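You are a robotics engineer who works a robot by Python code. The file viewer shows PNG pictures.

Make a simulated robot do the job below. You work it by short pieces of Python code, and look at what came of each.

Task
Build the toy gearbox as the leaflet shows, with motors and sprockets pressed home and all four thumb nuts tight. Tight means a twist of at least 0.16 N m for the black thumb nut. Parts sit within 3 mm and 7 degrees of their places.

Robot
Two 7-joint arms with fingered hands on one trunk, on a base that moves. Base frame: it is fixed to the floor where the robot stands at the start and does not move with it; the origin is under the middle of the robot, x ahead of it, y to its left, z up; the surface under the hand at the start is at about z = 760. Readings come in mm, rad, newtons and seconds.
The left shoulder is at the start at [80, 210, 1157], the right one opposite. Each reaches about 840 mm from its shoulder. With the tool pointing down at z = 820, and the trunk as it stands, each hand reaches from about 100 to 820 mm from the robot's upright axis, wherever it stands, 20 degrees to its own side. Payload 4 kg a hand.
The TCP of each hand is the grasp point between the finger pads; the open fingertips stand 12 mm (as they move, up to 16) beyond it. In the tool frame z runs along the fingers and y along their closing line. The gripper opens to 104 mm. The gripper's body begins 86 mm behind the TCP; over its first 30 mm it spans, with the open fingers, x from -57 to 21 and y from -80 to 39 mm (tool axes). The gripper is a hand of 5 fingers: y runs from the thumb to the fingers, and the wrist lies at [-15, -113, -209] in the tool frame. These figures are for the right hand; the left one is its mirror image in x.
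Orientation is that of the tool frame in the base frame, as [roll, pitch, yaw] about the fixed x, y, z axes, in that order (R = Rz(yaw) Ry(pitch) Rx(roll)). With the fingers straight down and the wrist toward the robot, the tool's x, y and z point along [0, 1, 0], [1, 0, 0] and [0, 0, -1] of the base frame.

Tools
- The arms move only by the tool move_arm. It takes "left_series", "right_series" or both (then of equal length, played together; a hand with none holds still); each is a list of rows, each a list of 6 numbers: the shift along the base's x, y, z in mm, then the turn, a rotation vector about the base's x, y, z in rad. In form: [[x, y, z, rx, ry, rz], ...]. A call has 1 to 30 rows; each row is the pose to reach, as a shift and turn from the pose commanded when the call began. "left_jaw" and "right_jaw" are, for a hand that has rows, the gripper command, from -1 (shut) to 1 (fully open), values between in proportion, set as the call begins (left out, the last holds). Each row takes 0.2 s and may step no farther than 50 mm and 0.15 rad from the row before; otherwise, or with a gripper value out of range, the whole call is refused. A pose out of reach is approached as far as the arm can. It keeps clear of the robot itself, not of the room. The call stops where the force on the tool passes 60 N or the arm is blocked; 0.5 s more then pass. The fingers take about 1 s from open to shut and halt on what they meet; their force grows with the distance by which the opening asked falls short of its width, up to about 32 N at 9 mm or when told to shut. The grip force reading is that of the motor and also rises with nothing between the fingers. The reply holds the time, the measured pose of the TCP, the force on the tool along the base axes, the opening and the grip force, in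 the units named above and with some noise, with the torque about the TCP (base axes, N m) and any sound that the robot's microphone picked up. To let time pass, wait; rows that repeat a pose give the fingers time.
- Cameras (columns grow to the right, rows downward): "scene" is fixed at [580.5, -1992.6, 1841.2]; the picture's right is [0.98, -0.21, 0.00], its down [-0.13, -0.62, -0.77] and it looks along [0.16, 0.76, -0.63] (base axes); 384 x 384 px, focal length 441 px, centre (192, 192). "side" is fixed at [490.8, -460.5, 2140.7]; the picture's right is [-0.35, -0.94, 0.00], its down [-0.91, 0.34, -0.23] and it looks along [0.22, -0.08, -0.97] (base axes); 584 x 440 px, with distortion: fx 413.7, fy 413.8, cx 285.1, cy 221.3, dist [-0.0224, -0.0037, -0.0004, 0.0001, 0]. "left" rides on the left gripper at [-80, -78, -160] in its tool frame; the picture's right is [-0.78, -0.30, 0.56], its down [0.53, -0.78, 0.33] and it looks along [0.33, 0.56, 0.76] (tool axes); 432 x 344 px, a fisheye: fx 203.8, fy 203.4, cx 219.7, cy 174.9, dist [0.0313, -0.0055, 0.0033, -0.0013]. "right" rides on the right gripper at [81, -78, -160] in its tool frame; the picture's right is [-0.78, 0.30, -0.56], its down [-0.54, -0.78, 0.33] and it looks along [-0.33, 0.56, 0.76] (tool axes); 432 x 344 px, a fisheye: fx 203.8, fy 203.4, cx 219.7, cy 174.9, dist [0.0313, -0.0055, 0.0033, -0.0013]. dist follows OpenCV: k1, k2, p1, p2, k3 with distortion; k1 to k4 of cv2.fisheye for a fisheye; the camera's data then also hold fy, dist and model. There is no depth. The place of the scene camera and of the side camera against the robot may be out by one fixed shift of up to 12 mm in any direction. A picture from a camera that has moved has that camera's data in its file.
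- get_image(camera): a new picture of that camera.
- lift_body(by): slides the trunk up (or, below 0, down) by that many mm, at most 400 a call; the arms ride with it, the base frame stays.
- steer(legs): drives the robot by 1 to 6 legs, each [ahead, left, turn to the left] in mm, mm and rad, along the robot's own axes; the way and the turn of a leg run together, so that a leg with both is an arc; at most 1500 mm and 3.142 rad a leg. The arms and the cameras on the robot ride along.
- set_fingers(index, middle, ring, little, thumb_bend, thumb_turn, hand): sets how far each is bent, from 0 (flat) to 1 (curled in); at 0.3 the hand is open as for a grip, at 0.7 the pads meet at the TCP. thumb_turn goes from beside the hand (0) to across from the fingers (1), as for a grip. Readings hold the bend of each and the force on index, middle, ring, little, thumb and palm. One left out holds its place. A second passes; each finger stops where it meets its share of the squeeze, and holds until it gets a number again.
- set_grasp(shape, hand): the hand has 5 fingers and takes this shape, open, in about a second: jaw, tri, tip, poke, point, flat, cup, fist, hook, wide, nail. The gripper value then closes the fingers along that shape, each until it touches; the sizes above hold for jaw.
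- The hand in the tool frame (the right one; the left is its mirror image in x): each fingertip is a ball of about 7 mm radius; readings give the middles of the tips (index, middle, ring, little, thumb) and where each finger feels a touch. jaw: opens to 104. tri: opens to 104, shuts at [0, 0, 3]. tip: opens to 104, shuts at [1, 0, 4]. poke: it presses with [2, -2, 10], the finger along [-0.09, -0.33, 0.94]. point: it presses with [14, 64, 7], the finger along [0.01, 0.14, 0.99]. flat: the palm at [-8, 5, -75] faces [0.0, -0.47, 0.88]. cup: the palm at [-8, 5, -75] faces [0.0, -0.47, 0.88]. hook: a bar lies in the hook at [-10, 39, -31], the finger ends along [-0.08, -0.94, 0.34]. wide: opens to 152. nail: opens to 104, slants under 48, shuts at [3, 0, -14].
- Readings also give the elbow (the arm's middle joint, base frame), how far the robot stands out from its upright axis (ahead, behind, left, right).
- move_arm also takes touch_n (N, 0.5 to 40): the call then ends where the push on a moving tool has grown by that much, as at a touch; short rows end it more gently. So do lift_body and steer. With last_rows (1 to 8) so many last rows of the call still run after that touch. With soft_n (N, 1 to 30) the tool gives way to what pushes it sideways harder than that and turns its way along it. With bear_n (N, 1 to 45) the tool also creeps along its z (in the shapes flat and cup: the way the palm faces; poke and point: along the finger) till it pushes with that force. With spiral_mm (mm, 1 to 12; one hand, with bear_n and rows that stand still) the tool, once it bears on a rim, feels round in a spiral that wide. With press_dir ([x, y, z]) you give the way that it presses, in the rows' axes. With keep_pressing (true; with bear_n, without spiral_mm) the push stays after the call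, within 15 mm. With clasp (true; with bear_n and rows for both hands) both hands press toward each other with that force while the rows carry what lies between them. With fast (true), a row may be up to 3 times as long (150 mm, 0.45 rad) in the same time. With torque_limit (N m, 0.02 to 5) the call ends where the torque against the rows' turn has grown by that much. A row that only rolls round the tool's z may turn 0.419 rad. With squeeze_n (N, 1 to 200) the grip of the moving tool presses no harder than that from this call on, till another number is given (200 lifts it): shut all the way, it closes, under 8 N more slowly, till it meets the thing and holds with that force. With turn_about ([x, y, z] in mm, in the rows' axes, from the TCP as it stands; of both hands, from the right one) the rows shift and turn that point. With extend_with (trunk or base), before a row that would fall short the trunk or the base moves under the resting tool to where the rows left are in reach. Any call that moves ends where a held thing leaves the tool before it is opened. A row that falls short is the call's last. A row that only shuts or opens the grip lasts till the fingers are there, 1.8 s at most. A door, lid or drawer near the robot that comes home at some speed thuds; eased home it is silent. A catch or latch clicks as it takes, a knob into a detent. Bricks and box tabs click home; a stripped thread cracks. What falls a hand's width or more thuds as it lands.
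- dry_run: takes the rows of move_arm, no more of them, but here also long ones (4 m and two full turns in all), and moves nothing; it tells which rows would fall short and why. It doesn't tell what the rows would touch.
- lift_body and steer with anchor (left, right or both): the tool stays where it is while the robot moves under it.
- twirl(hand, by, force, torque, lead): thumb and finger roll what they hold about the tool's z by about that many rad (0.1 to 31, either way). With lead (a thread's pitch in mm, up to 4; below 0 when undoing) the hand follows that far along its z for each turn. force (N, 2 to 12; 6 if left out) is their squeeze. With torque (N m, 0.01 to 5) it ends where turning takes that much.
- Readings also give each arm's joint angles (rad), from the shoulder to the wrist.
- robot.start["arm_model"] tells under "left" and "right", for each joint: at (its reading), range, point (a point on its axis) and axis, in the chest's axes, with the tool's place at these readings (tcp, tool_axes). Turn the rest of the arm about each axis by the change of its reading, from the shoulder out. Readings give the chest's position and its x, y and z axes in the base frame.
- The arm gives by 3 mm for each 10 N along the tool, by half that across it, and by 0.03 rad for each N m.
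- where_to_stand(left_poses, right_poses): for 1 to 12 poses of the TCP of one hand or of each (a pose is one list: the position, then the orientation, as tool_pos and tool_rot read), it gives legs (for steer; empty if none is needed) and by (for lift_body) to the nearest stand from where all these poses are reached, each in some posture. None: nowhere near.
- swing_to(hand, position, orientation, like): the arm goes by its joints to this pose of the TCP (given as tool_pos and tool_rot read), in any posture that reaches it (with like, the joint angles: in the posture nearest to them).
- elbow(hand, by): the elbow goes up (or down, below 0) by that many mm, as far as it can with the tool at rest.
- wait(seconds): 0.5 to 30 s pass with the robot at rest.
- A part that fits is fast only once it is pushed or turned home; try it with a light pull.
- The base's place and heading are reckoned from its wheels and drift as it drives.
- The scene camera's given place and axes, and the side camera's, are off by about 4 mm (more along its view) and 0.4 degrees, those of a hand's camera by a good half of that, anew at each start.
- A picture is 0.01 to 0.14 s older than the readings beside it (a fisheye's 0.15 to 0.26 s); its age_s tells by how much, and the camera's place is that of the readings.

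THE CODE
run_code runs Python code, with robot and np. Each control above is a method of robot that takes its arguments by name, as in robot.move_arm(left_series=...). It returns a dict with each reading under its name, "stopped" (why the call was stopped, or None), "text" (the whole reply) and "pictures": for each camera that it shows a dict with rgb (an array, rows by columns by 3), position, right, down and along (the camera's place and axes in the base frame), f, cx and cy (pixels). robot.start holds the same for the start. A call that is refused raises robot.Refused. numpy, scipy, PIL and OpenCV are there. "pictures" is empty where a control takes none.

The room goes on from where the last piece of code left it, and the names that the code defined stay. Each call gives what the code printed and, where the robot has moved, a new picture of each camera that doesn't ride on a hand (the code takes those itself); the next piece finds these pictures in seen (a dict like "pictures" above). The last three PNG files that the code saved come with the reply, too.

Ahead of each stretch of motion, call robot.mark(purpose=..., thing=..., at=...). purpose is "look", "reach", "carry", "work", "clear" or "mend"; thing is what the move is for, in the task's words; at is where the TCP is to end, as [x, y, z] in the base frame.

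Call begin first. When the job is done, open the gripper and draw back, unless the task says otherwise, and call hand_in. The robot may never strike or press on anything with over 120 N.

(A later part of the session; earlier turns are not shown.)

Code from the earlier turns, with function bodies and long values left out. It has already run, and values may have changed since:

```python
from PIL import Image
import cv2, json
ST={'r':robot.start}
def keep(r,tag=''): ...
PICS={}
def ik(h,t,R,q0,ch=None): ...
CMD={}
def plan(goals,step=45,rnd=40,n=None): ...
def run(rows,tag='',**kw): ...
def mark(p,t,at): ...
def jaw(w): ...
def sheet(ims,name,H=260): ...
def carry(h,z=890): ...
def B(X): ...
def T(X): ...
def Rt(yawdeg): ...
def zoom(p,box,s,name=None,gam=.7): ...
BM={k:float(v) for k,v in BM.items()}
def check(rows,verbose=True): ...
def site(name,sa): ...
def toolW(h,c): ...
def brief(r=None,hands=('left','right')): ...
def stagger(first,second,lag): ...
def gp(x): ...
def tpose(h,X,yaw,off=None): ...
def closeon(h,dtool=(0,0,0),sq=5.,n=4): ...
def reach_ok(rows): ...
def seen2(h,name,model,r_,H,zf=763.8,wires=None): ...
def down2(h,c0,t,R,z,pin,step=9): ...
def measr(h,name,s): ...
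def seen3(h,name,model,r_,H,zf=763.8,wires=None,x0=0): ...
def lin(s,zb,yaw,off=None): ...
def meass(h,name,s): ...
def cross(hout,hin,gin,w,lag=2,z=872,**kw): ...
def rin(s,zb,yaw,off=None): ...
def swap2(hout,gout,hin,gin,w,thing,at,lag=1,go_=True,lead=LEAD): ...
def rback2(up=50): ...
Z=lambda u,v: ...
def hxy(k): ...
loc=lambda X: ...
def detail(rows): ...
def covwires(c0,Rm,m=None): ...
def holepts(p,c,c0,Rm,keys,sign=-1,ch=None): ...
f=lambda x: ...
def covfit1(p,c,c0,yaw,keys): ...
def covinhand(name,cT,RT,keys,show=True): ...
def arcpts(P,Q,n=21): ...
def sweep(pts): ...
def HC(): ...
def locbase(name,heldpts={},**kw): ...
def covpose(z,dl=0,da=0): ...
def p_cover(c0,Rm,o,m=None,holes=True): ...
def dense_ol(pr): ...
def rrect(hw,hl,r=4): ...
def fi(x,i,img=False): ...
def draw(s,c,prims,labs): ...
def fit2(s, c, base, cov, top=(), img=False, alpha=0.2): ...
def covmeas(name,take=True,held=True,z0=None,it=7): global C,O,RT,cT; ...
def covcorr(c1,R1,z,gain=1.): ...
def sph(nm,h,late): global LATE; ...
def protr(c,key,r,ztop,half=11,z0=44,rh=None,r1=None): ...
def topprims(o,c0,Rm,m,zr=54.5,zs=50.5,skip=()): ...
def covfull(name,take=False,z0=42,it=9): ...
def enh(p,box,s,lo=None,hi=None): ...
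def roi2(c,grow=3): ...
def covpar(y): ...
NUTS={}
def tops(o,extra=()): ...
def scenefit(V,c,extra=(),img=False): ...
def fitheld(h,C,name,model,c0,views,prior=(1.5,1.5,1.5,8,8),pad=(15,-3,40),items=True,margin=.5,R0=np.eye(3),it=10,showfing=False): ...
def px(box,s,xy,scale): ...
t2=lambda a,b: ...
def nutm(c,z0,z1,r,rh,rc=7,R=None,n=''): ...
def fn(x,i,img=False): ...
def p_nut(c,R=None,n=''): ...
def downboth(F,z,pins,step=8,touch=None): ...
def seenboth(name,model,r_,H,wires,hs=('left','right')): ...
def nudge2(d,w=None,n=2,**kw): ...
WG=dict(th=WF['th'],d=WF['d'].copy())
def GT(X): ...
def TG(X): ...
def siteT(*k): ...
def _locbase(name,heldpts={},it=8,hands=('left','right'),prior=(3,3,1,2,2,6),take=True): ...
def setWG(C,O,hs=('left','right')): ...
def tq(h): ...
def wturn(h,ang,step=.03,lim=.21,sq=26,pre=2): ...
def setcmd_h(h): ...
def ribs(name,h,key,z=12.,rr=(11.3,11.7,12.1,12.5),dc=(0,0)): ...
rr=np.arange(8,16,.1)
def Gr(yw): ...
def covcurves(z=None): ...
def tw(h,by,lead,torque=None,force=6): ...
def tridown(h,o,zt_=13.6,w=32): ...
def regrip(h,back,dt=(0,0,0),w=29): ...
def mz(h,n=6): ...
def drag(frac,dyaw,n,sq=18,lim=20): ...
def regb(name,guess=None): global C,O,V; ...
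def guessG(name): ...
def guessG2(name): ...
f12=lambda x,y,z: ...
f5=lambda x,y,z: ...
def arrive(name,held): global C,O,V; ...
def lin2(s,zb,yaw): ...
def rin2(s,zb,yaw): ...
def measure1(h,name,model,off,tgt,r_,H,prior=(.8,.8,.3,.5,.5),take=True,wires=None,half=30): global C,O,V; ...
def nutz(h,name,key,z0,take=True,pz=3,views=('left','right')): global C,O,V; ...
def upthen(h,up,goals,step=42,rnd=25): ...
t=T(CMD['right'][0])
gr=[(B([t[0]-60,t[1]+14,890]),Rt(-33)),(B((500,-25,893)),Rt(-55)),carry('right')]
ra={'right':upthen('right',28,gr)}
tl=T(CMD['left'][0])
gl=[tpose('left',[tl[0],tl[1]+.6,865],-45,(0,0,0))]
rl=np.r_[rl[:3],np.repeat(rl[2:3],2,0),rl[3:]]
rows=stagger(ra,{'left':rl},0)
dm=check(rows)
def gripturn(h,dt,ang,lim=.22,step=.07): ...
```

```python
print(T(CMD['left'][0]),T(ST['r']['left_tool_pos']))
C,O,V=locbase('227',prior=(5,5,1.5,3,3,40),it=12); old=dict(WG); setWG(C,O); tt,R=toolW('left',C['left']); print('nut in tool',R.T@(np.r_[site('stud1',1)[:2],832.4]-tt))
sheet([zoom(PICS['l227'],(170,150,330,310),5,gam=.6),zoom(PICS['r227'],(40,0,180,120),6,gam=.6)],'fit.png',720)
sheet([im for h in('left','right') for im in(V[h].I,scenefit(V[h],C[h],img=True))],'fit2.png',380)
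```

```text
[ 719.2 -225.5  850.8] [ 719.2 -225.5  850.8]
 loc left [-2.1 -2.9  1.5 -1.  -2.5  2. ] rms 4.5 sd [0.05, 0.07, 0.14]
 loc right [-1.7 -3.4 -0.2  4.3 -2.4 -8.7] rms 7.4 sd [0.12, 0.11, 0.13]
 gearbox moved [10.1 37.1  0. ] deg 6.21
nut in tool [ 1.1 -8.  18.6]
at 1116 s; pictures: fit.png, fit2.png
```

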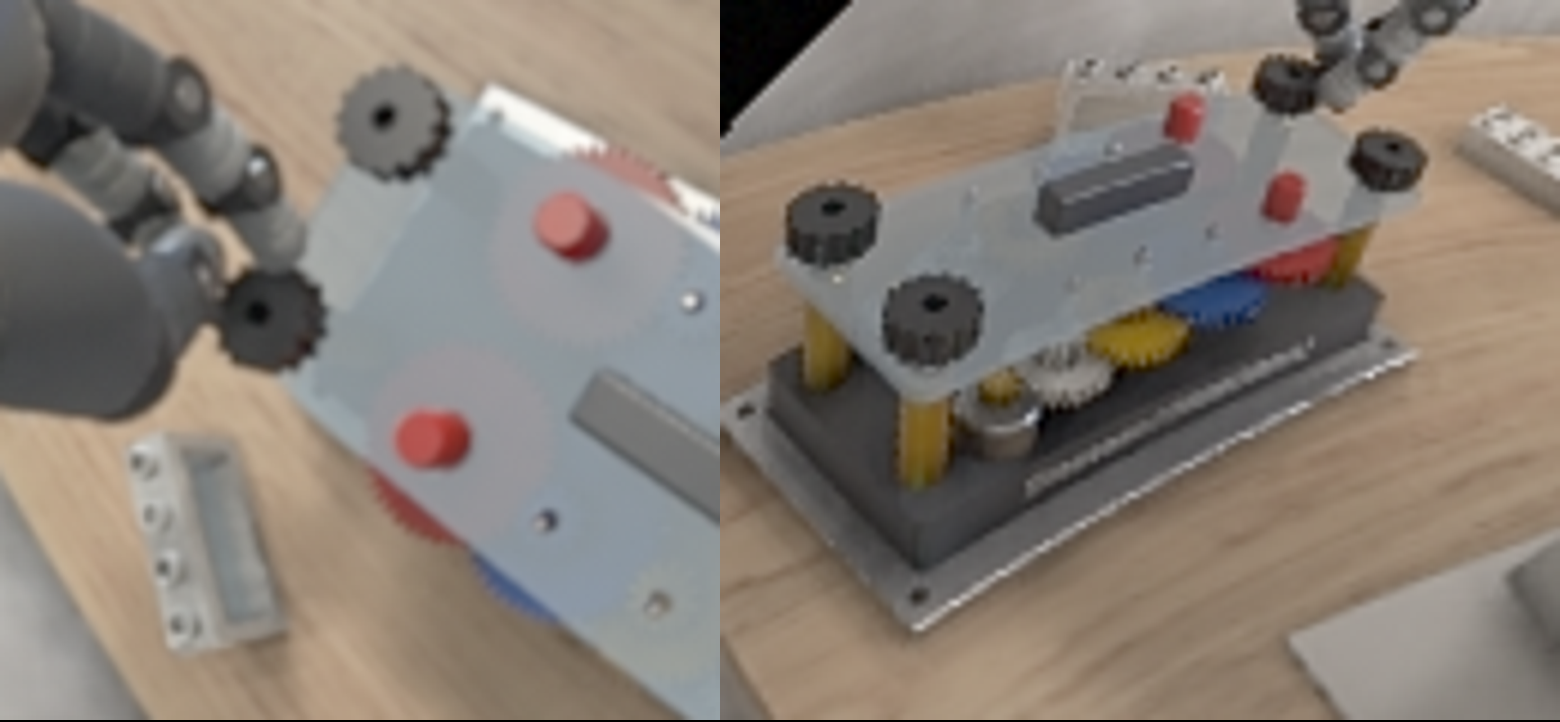

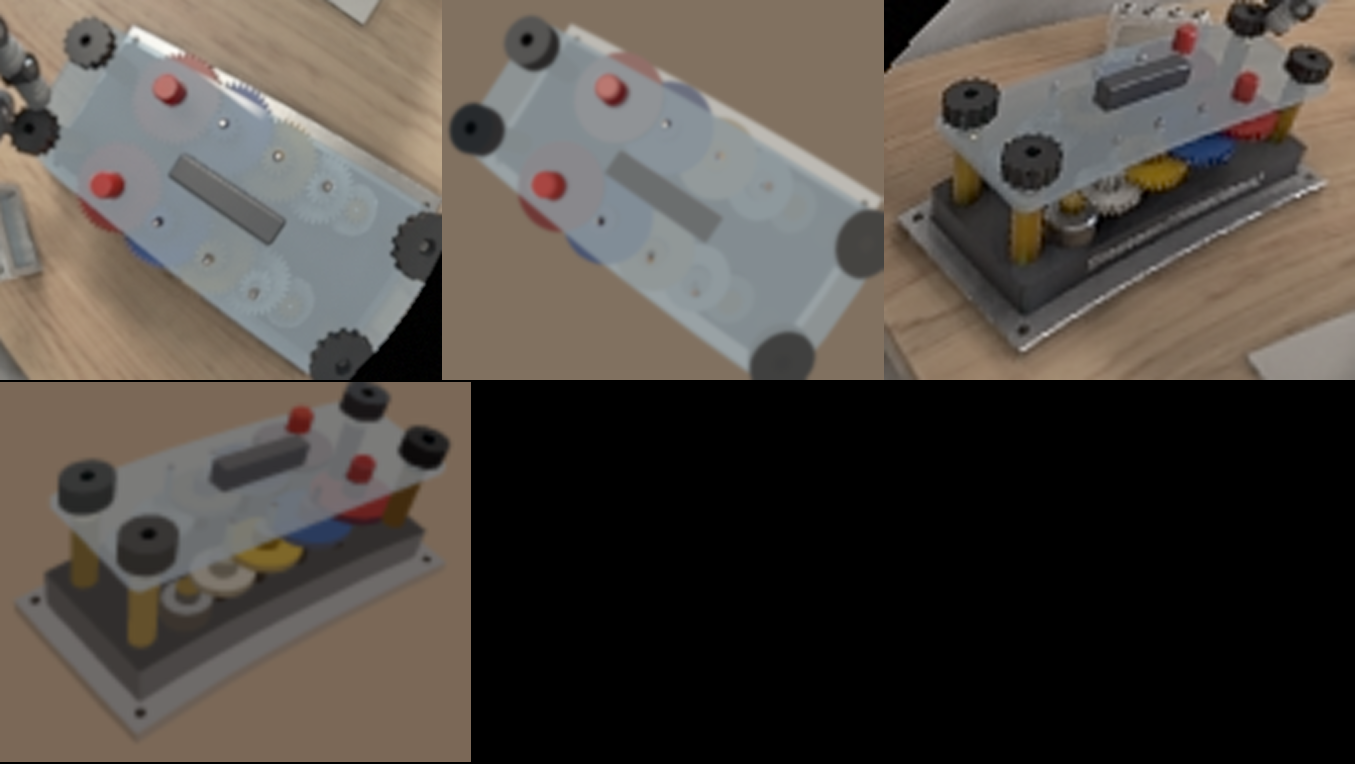

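```python
CMD['left']=(B([724.2,-222.3,846.1]),CMD['left'][1])
ay=CMD['left'][1][:,1]
mark('mend','black thumb nut',B([725,-219,865]))
r=run({'left':[np.r_[ay*a+[0,0,z],0,0,0] for a,z in((5,4),(8,9),(8,16),(7,21))]}); brief(hands=('left',))
sL=siteT('stud1',1)+[1.5,-.5,0]; print(sL)
rows=plan({'left':[tpose('left',[sL[0],sL[1],865],-38,(.5,.4,0))]},45,5); check(rows); r=run(rows,left_jaw=jaw(32)); brief(hands=('left',)); print([r['left_fingertips'][i] for i in(0,1,4)])
cm,o=nutz('left','228',('stud1',1),832.6,pz=.5)
ims=[]
for n in('225','226','228'):
    P=ribs(n,'left',('stud1',1),z=8,rr=rr,dc=(1.2,-.3)) if n=='228' else None
    if P is None:
        new=dict(WG); WG.update(old); P=ribs(n,'left',('stud1',1),z=8,rr=rr,dc=(1.2,-.3)); WG.update(new)
    ims.append(cv2.resize((255*(P.clip(0,255)/255)**.6).astype(np.uint8),None,fx=4,fy=2))
Image.fromarray(np.concatenate(ims,0)).save('fit2.png')
```

```text
t 1116.9 stopped stopped in row 3 (left hand): the held thing left the tool; the comman  
  left T [ 720.3 -230.1  855.7] rot [3.131, -0.006, 0.125] F [2.7, -3.0, 2.1] M [-0.03, 0.0, 0.03] w 0.2 ff [8.0, 0.0, 0.0, 0.0, 0.1, 0.0] elb [ 792.6  168.8 1016.2]
[ 725.5 -219.3  788.7]
left leaf/wall/table [ 64.3  33.6 193.6] ik 0.0 elbow [ 741.   142.4 1022.7]
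arm-arm 195
t 1120.7 stopped   
  left T [ 723.  -217.   862.3] rot [-3.142, 0.003, 1.439] F [-0.3, 0.1, -0.3] M [-0.02, -0.01, 0.01] w 32.2 ff [0.1, 0.0, 0.1, 0.0, 0.1, 0.0] elb [ 738.9  144.2 1021. ]
[[-8.8, 23.4, 3.8], [8.5, 23.0, 4.5], [0.6, -23.6, 3.6]]
 loc left [ 1.1 -0.5 -0.9 -4.4 -3.1 -7.5] rms 4.5 sd [0.1, 0.11, 0.18]
 loc right [ 0.7 -0.6 -0.3 -1.3 -1.9 -4.7] rms 7.3 sd [0.12, 0.11, 0.13]
 nut [ 0.7 -0.1  1.1] in tool [-0.4  1.6 27.7] rms [7.3 6.8] sd [0.22, 0.14, 0.28]
 loc left [-0.5 -0.5 -0.1 -1.9 -3.2 -0.2] rms 5.0 sd [0.09, 0.09, 0.17]
 loc right [-1.2 -0.4 -0.3 -2.5 -2.4 -3.2] rms 7.2 sd [0.13, 0.11, 0.12]
 loc left [-0.6 -0.2  1.5 -1.5 -2.6 -6.9] rms 5.0 sd [0.09, 0.08, 0.18]
 loc right [-1.3 -0.3 -0.3 -0.2 -2.  -3.4] rms 7.1 sd [0.12, 0.11, 0.13]
 loc left [ 1.3 -0.5 -1.  -2.5 -4.1 -9.3] rms 4.7 sd [0.09, 0.09, 0.15]
 loc right [ 0.2 -0.4  0.  -0.8 -0.9 -6.3] rms 7.4 sd [0.13, 0.11, 0.14]
at 1121 s; pictures: scene, side, fit.png, fit2.png
```

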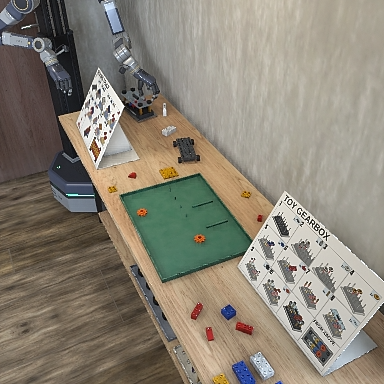

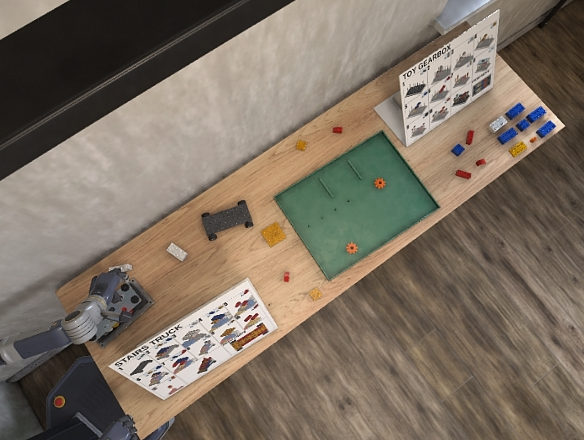

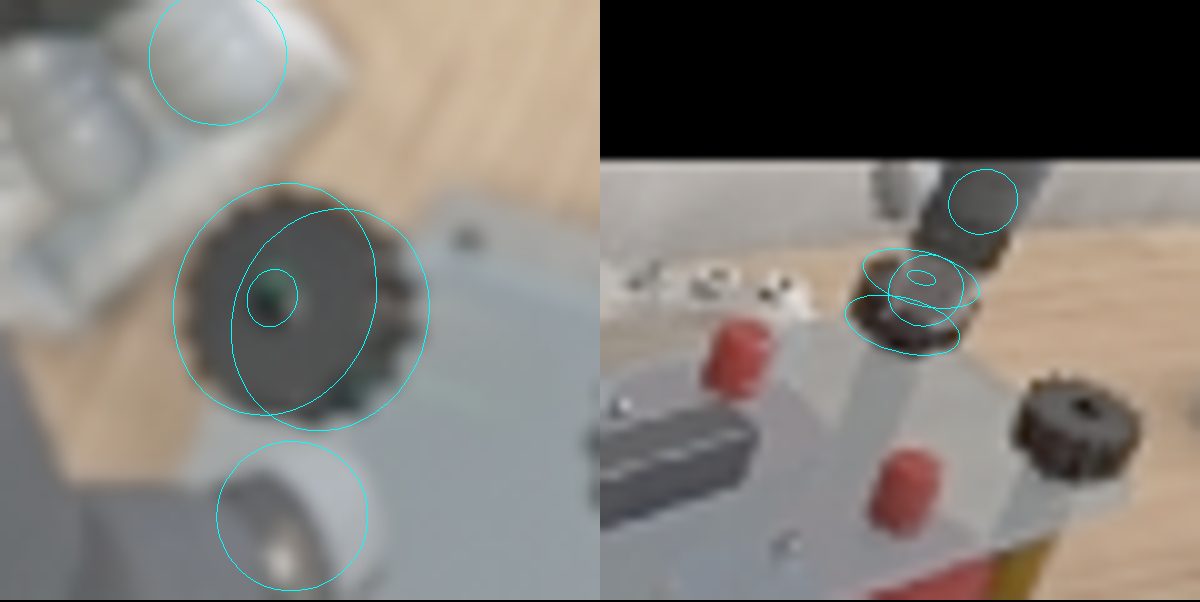

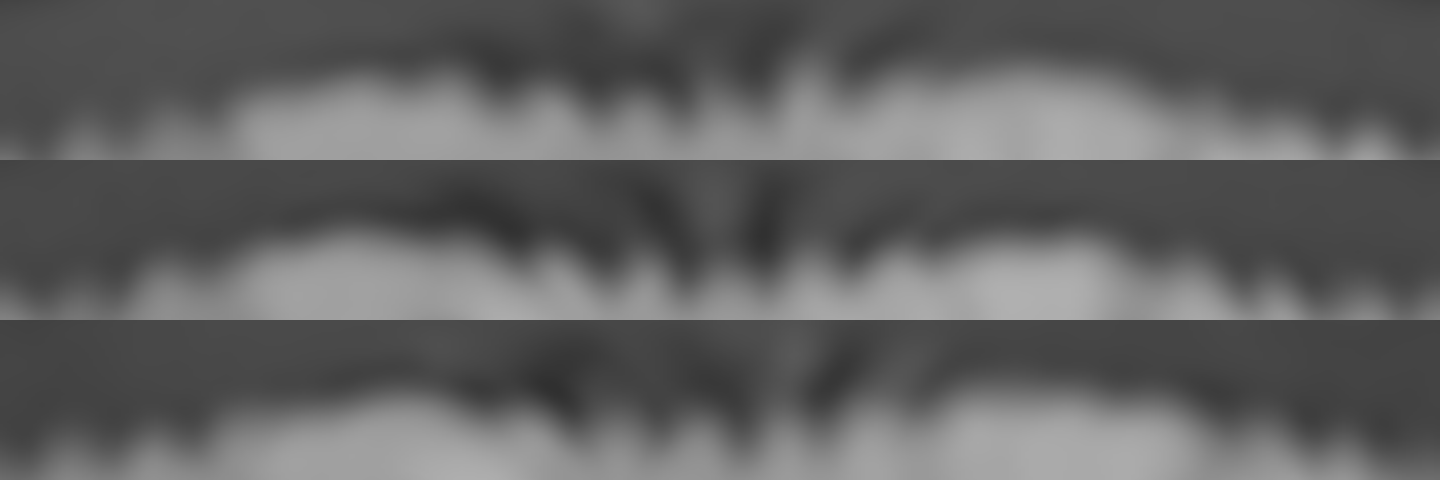

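```python
print(T(CMD['left'][0]))
r=tridown('left',np.array([-.2,1.2,14.2+(T(CMD['left'][0])[2]-846.2)]),zt_=14.2,w=32)
cm,o=nutz('left','229',('stud1',1),832.6,pz=.5)
```

```text
[ 724.9 -219.5  865. ]
[  0.5  -0.8 -18.8]
t 1122.3 stopped   
  left T [ 723.5 -217.1  843.4] rot [-3.141, 0.009, 1.437] F [-0.2, 0.5, 6.9] M [-0.03, 0.25, -0.02] w 32.1 ff [0.1, 0.0, 0.0, 0.1, 0.1, 0.0] elb [ 739.8  149.3 1020.3]
[[-8.8, 23.4, 3.8], [8.5, 23.0, 4.5], [0.6, -23.6, 3.6]] None
 loc left [  2.1  -1.3   1.6  -7.    4.7 -13. ] rms 4.5 sd [0.1, 0.08, 0.17]
 loc right [ 0.6 -0.8 -0.3 -1.4 -3.5 -5.4] rms 7.4 sd [0.12, 0.11, 0.12]
 nut [ 1.1 -0.4  1.1] in tool [ 0.2  1.4 12.1] rms [5.4 6.1] sd [0.27, 0.12, 0.36]
at 1122 s; pictures: scene, side, fit.png
```

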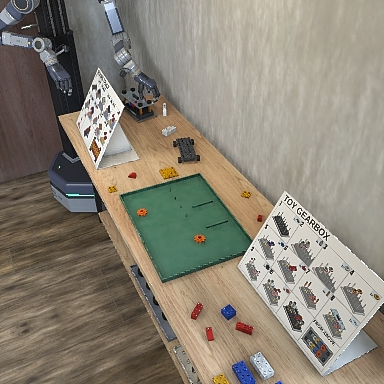

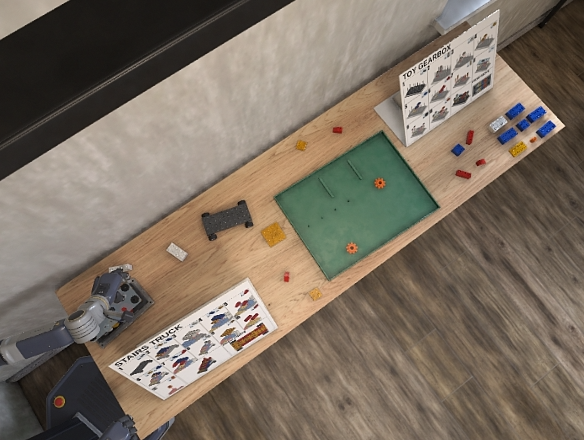

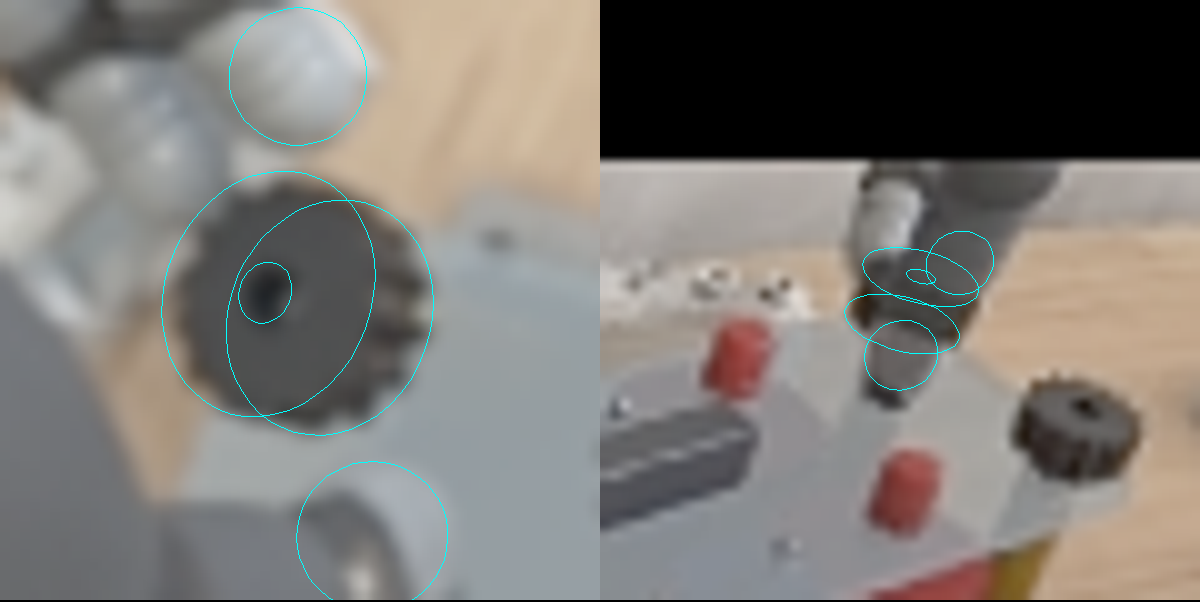

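```python
r=run({'left':[[0,0,3,0,0,0],[0,0,4.3,0,0,0]]}); brief(hands=('left',)); tq('left')
cm,o=nutz('left','230',('stud1',1),832.8,pz=.5)
```

```text
t 1123.4 stopped   
  left T [ 723.5 -217.8  846. ] rot [-3.141, 0.005, 1.439] F [-0.7, -0.4, -0.2] M [0.01, -0.01, 0.0] w 32.2 ff [0.0, 0.0, 0.0, 0.0, 0.0, 0.1] elb [ 739.8  149.3 1020.3]
  F tool [-0.5 -0.6  0.2] M tool [-0.009, 0.011, 0.0] ff [0.0, 0.0, 0.0, 0.0, 0.0, 0.1] 
  tips [[-8.8, 23.4, 3.8], [8.5, 23.0, 4.5], [0.6, -23.6, 3.6]] 
  touch [None, None, None]
 loc left [ 1.  -0.5  0.1 -5.   1.5 -6.8] rms 4.5 sd [0.1, 0.09, 0.2]
 loc right [ 0.1  0.   0.1  1.  -3.1 -6.3] rms 7.2 sd [0.12, 0.11, 0.13]
 nut [ 1.2 -0.1  1.3] in tool [ 0.1  2.1 12.7] rms [5.7 6.2] sd [0.25, 0.12, 0.34]
at 1123 s; pictures: scene, side, fit.png
```

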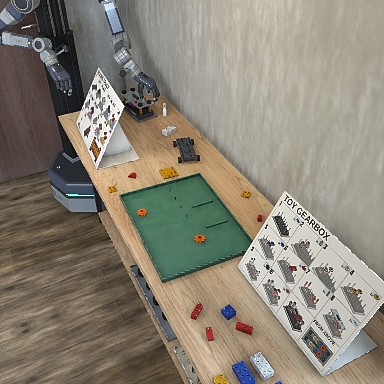

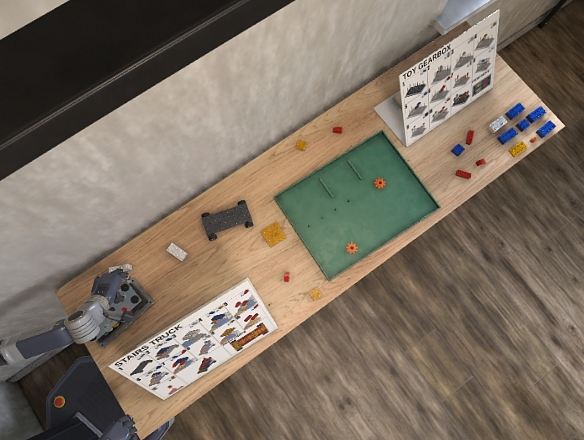

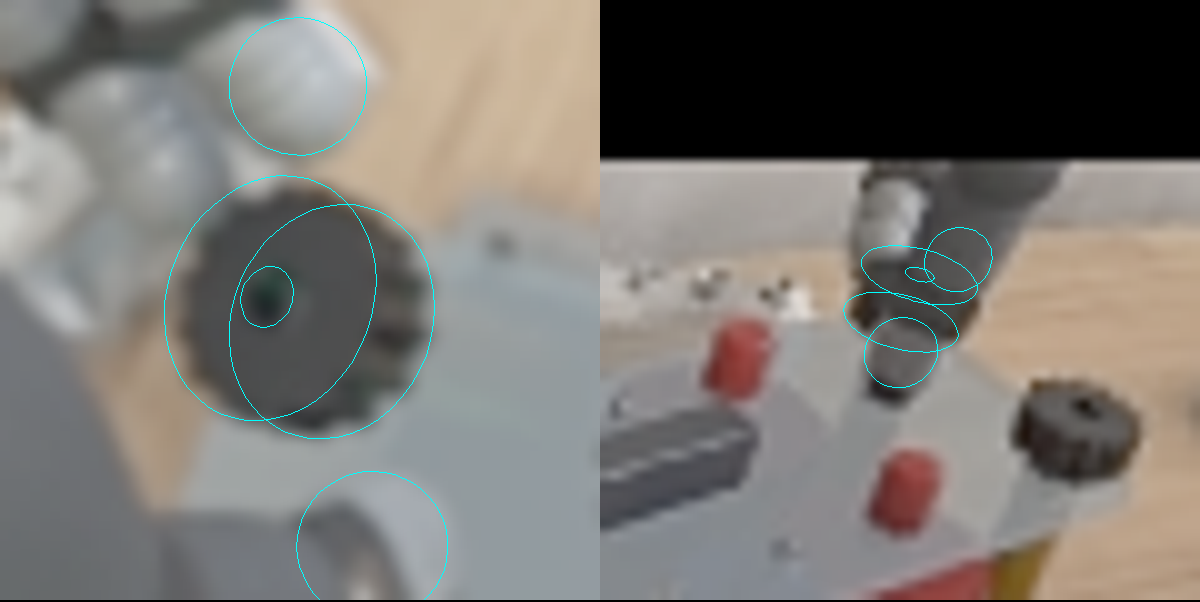

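```python
mark('work','black thumb nut',CMD['left'][0])
r=closeon('left',(-.2,1.1,-.6),sq=22,n=4); tq('left')
ff=r['left_finger forces']; assert min(ff[0],ff[1])>4 and ff[4]>10 and np.linalg.norm(r['left_force'][:2])<4.5 and abs(r['left_force'][2])<4
cm,o=nutz('left','231',('stud1',1),832.8,pz=.5)
r=wturn('left',.35,step=.05,lim=.22,sq=24,pre=0)
cm,o=nutz('left','232',('stud1',1),832.8,pz=.5)
```

```text
t 1124.7 stopped   
  left T [ 723.8 -219.1  847.3] rot [-3.141, 0.005, 1.439] F [-2.5, -0.7, 0.6] M [-0.01, 0.03, -0.04] w 15.0 ff [10.7, 10.0, 0.0, 0.0, 20.3, 0.1] elb [ 737.6  148.6 1016.6]
  F tool [-0.3  0.3 -0.2] M tool [0.029, -0.014, 0.04] ff [10.7, 10.0, 0.0, 0.0, 20.3, 0.1] 
  tips [[-9.5, 14.2, 4.1], [8.9, 15.0, 3.6], [0.1, -15.6, 3.4]] 
  touch [[-5.3, 12.1, 4.5], [7.1, 11.2, 4.7], [0.0, -10.5, 3.4]]
 loc left [  2.   -0.4   0.1  -2.1  -3.5 -11. ] rms 4.5 sd [0.09, 0.1, 0.18]
 loc right [ 0.  -0.   0.1  0.5 -2.9 -2.1] rms 7.4 sd [0.12, 0.11, 0.13]
 nut [0.9 0.2 0.9] in tool [ 1.  -0.1 14. ] rms [5.  5.7] sd [0.31, 0.25, 0.4]
t 1127.3 stopped   
  left T [ 725.6 -217.2  846.7] rot [-3.141, 0.009, 1.093] F [0.2, 3.2, -0.3] M [0.03, -0.03, 0.21] w 13.1 ff [13.1, 16.4, 0.0, 0.0, 24.3, 0.0] elb [ 746.   177.4 1004.8]
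['stops so far: 1']
  F tool [ 2.9 -1.3  0.3] M tool [-0.015, 0.04, -0.21] ff [13.1, 16.4, 0.0, 0.0, 24.3, 0.0] 
  tips [[-9.1, 15.9, 5.1], [8.6, 13.2, 4.6], [-2.7, -15.7, 3.4]] 
  touch [[-7.5, 11.6, 4.1], [4.0, 11.2, 6.1], [-2.0, -11.7, 2.5]]
  turned deg 19.9
 loc left [ 0.3  0.2  2.4 -1.2 -0.3 -4. ] rms 5.4 sd [0.08, 0.08, 0.17]
 loc right [-0.2 -0.6  0.5 -0.2 -3.6 -4.3] rms 7.1 sd [0.11, 0.1, 0.13]
 nut [ 1.3 -0.4  1.5] in tool [-0.3  1.6 15.1] rms [5.4 5. ] sd [0.27, 0.26, 0.38]
at 1127 s; pictures: scene, side, fit.png
```

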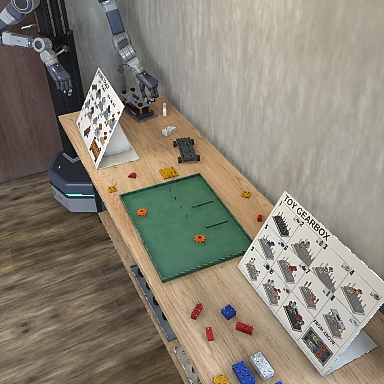

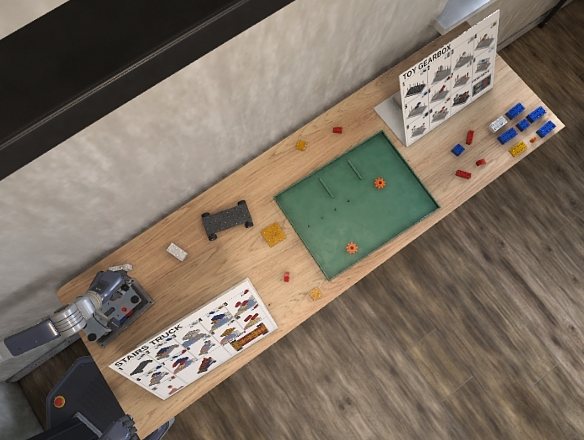

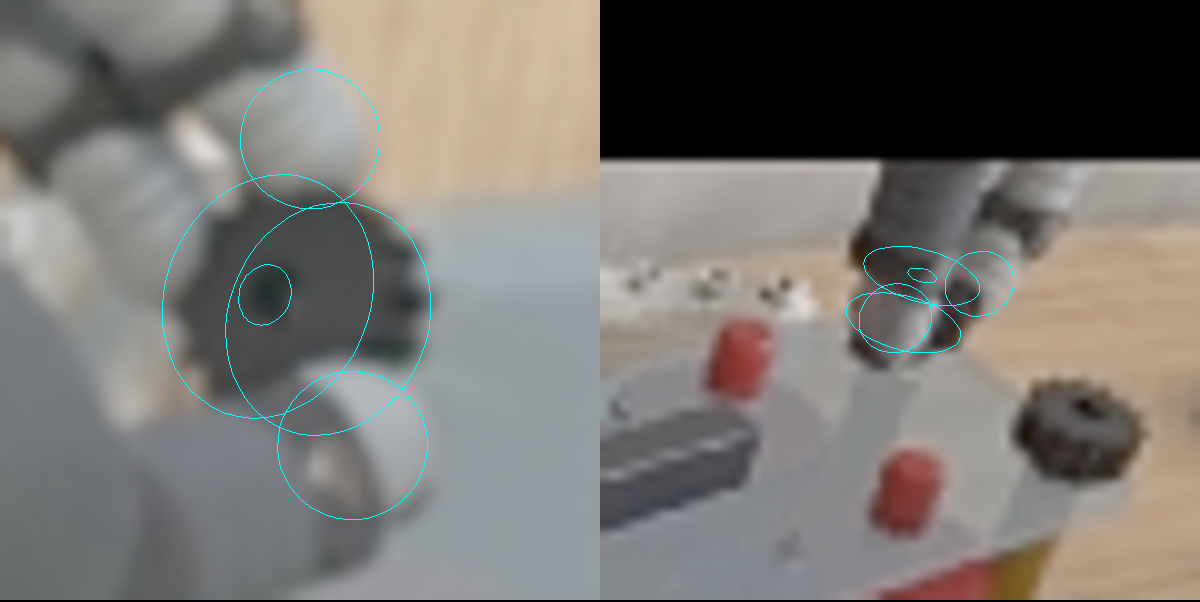

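```python
m=mz('left',2); tq('left')
def letgo(h,up=19,back=.08,w=31):
    r=run({h:[[0,0,.3,0,0,back*.5],[0,0,.8,0,0,back]]},squeeze_n=4,**{h+'_jaw':-1}); tq(h)
    r=run({h:[[0,0,z,0,0,0] for z in(.8,1.5,4,up*.55,up*.9,up)]},**{h+'_jaw':jaw(w)}); brief(hands=(h,)); return r
assert m>.185
mark('clear','black thumb nut',CMD['left'][0]+[0,0,19]); r=letgo('left')
C,O,V=locbase('233',prior=(4,4,1.5,3,3,20)); setWG(C,O)
```

```text
Mz [0.21, 0.19, 0.2] mean 0.2
  F tool [ 1.2 -1.9 -0.2] M tool [-0.02, 0.009, -0.2] ff [11.0, 12.9, 0.0, 0.0, 22.7, 0.1] 
  tips [[-8.6, 14.8, 3.9], [10.3, 14.4, 3.8], [0.1, -15.8, 3.0]] 
  touch [[-7.1, 11.8, 4.4], [7.3, 10.9, 4.6], [-0.1, -10.8, 2.6]]
  F tool [ 1.4 -0.6  1.7] M tool [-0.011, 0.026, -0.14] ff [4.7, 5.6, 0.0, 0.0, 8.0, 0.0] 
  tips [[-8.6, 14.8, 3.9], [8.7, 15.5, 3.8], [1.8, -16.4, 2.5]] 
  touch [[-7.2, 10.9, 4.0], [5.3, 10.6, 4.5], [0.7, -11.1, 3.3]]
t 1131.5 stopped   
  left T [ 724.6 -217.3  867.4] rot [-3.141, 0.006, 1.17] F [0.0, 0.2, 0.2] M [0.02, 0.04, 0.01] w 28.6 ff [0.1, 0.1, 0.1, 0.1, 0.0, 0.0] elb [ 751.7  167.4 1013.9]
 loc left [ 0.9 -0.4  0.5 -2.5 -4.1 -9. ] rms 5.5 sd [0.1, 0.09, 0.2]
 loc right [ 0.1 -0.7  0.1  1.9 -3.6 -5.2] rms 7.3 sd [0.13, 0.11, 0.13]
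 gearbox moved [ 9.8 37.6  0. ] deg 6.62
at 1132 s; pictures: scene, side
```

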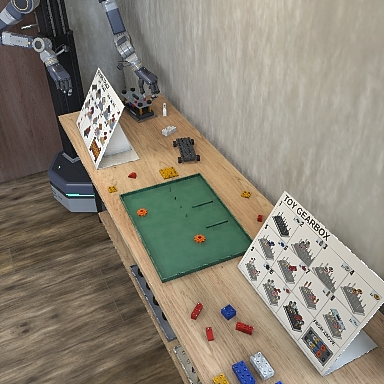

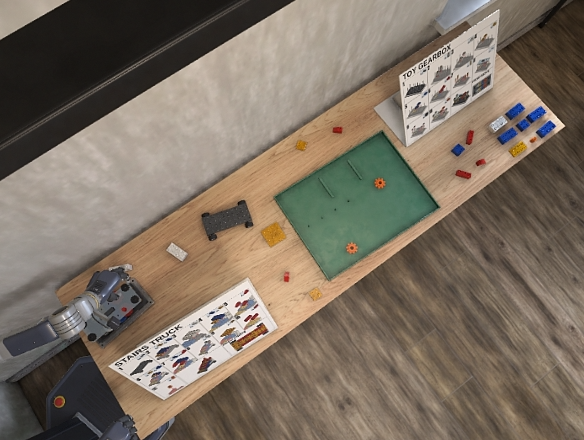

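```python
s1=siteT('stud1',-1); s0=siteT('stud0',-1); print(s1,s0)
def trial(h,goals):
    rows=plan({h:goals},45,10); check(rows); R_=rows[h]; idx=np.unique(np.linspace(0,len(R_)-1,min(30,len(R_))).round().astype(int))
    x=robot.dry_run(**{h+'_series':R_[idx].tolist()})['text']; print('    ',x.split('\n')[0][:230])
for yw in(-95,-135): print('s1',yw,end=' '); trial('left',[tpose('left',[s1[0],s1[1],865],yw,(0,0,0))])
for yw in(-165,-180,-195,-210,-225): print('s0',yw,end=' '); trial('left',[tpose('left',[s0[0],s0[1],865],-140,(0,0,0)),tpose('left',[s0[0],s0[1],847],yw,(0,0,0))])
```

```text
[ 674.6 -223.8  788.7] [655.4 -57.9 788.7]
s1 -95 left leaf/wall/table [ 47.6  57.3 194.3] ik 0.0 elbow [ 767.7  174.1 1012.2]
arm-arm 190
     every row is in reach
s1 -135 left leaf/wall/table [ 63.3  28.  193.1] ik 0.0 elbow [ 797.   142.2 1035.2]
arm-arm 209
     every row is in reach
s0 -165 left leaf/wall/table [ 57.4  63.6 170.8] ik 0.0 elbow [751.1 249.8 990.1]
arm-arm 165
     every row is in reach
s0 -180 left leaf/wall/table [ 57.4  56.6 170.8] ik 0.0 elbow [768.4 222.  997.5]
arm-arm 165
     every row is in reach
s0 -195 left leaf/wall/table [ 57.5  43.4 170.8] ik 0.0 elbow [ 781.6  194.4 1007.8]
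arm-arm 165
     every row is in reach
s0 -210 left leaf/wall/table [ 57.5  35.3 170.8] ik 0.0 elbow [ 789.7  167.8 1020.1]
arm-arm 165
     every row is in reach
s0 -225 left leaf/wall/table [ 58.   32.3 170.8] ik 0.0 elbow [ 792.7  143.4 1033.2]
arm-arm 165
     every row is in reach
at 1132 s; pictures: scene, side
```

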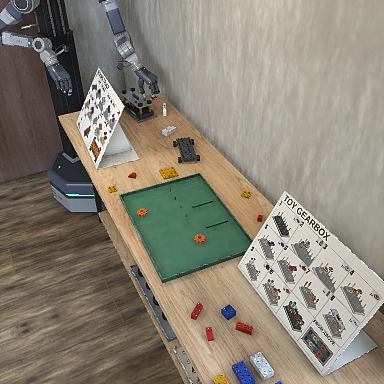

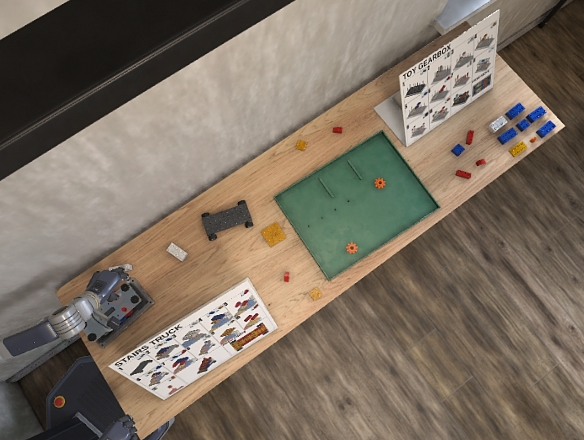

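```python
for yw in(-160,-175,-190,-205,-220):
    print('s0',yw,end=' '); trial('right',[(B((540,-20,893)),Rt(-100)),tpose('right',[s0[0],s0[1],868],-150,(0,0,0)),tpose('right',[s0[0],s0[1],847],yw,(0,0,0))])
print([ (j['range']) for j in robot.start['arm_model']['right']['joints']] if 'joints' in robot.start['arm_model']['right'] else robot.start['arm_model']['right'].keys())
q=np.array(ST['r']['right_joint angles'])
for yw in range(-80,-225,-10):
    t_,R_=tpose('right',[s0[0],s0[1],847],yw,(0,0,0)); q,e,P=ik('right',t_,R_,q)
    if yw<=-150: print(yw,q.round(2),round(e,1),T(P[3]).round(),T(P[5]).round())
```

```text
s0 -160 right leaf/wall/table [ 36.3  75.6 170.7] ik 0.0 elbow [ 486.4  126.1 1045.2]
arm-arm -74
     right hand would fall short: row 9, 10, 11, 12, 13, 14 (row 9: the arm would meet the other arm; short by 19.0 mm and 0.14 rad; the last pose is in reach with the trunk moved by -300.0 mm; with extend_with the robot looks for a pl
s0 -175 right leaf/wall/table [ 36.3  65.4 170.7] ik 0.0 elbow [ 509.3  121.6 1064.5]
arm-arm -81
     right hand would fall short: row 9, 10, 11, 12, 13, 14, 15, 16 (row 9: the arm would meet the other arm; short by 20.0 mm and 0.14 rad; no clear posture reaches the last pose from here; it does with the base 71.0 mm ahead and 71.0
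s0 -190 right leaf/wall/table [ 36.3  62.7 170.7] ik 0.0 elbow [ 528.7  114.7 1085.1]
arm-arm -75
     right hand would fall short: row 9, 10, 11, 12, 13, 14, 15, 16, 17, 18 (row 9: the arm would meet the other arm; short by 20.0 mm and 0.14 rad; no clear posture reaches the last pose from here; it does with the base 71.0 mm ahead 
s0 -205 right leaf/wall/table [ 36.3  62.7 170.7] ik 0.0 elbow [ 539.7  102.2 1101.6]
arm-arm -75
     right hand would fall short: row 9, 10, 11, 12, 13, 14, 15, 16, 17, 18, 19, 20 (row 9: the arm would meet the other arm; short by 20.0 mm and 0.14 rad; no clear posture reaches the last pose from here; it does with the base 71.0 m
s0 -220 right leaf/wall/table [ 36.3  62.7 170.7] ik 1.1 elbow [ 581.3  101.4 1171.4]
arm-arm -73
     right hand would fall short: row 9, 10, 11, 12, 13, 14, 15, 16, 17, 18, 19, 20, 21, 22 (row 9: the arm would meet the other arm; short by 20.0 mm and 0.14 rad; no clear posture reaches the last pose from here; it does with the bas
dict_keys(['at', 'range', 'point', 'axis', 'slides', 'tcp', 'tool_axes'])
-150 [-1.1  0.7  0.3  0.9 -0.7 -1.9  2.1] 0.0 [ 474.  139. 1035.] [ 746.   12. 1056.]
-160 [-1.1  0.7  0.3  0.8 -0.7 -2.   2.2] 0.0 [ 490.  133. 1047.] [ 757.   -5. 1056.]
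-170 [-1.   0.8  0.4  0.8 -0.7 -2.   2.4] 0.0 [ 504.  127. 1059.] [ 764.  -23. 1056.]
-180 [-1.   0.8  0.5  0.7 -0.7 -2.   2.5] 0.0 [ 515.  118. 1071.] [ 769.  -43. 1056.]
-190 [-1.   0.9  0.6  0.6 -0.7 -2.   2.7] 0.0 [ 527.  112. 1084.] [ 770.  -63. 1056.]
-200 [-0.9  0.9  0.6  0.5 -0.7 -2.   2.8] 0.0 [ 533.  102. 1093.] [ 767.  -83. 1056.]
-210 [-0.9  1.   0.7  0.5 -0.7 -2.   3. ] 0.0 [ 536.   93. 1101.] [ 761. -102. 1056.]
-220 [-1.   1.2  1.6  0.5 -1.5 -1.8  3. ] 1.1 [ 580.  102. 1168.] [ 751. -119. 1057.]
at 1132 s; pictures: scene, side
```

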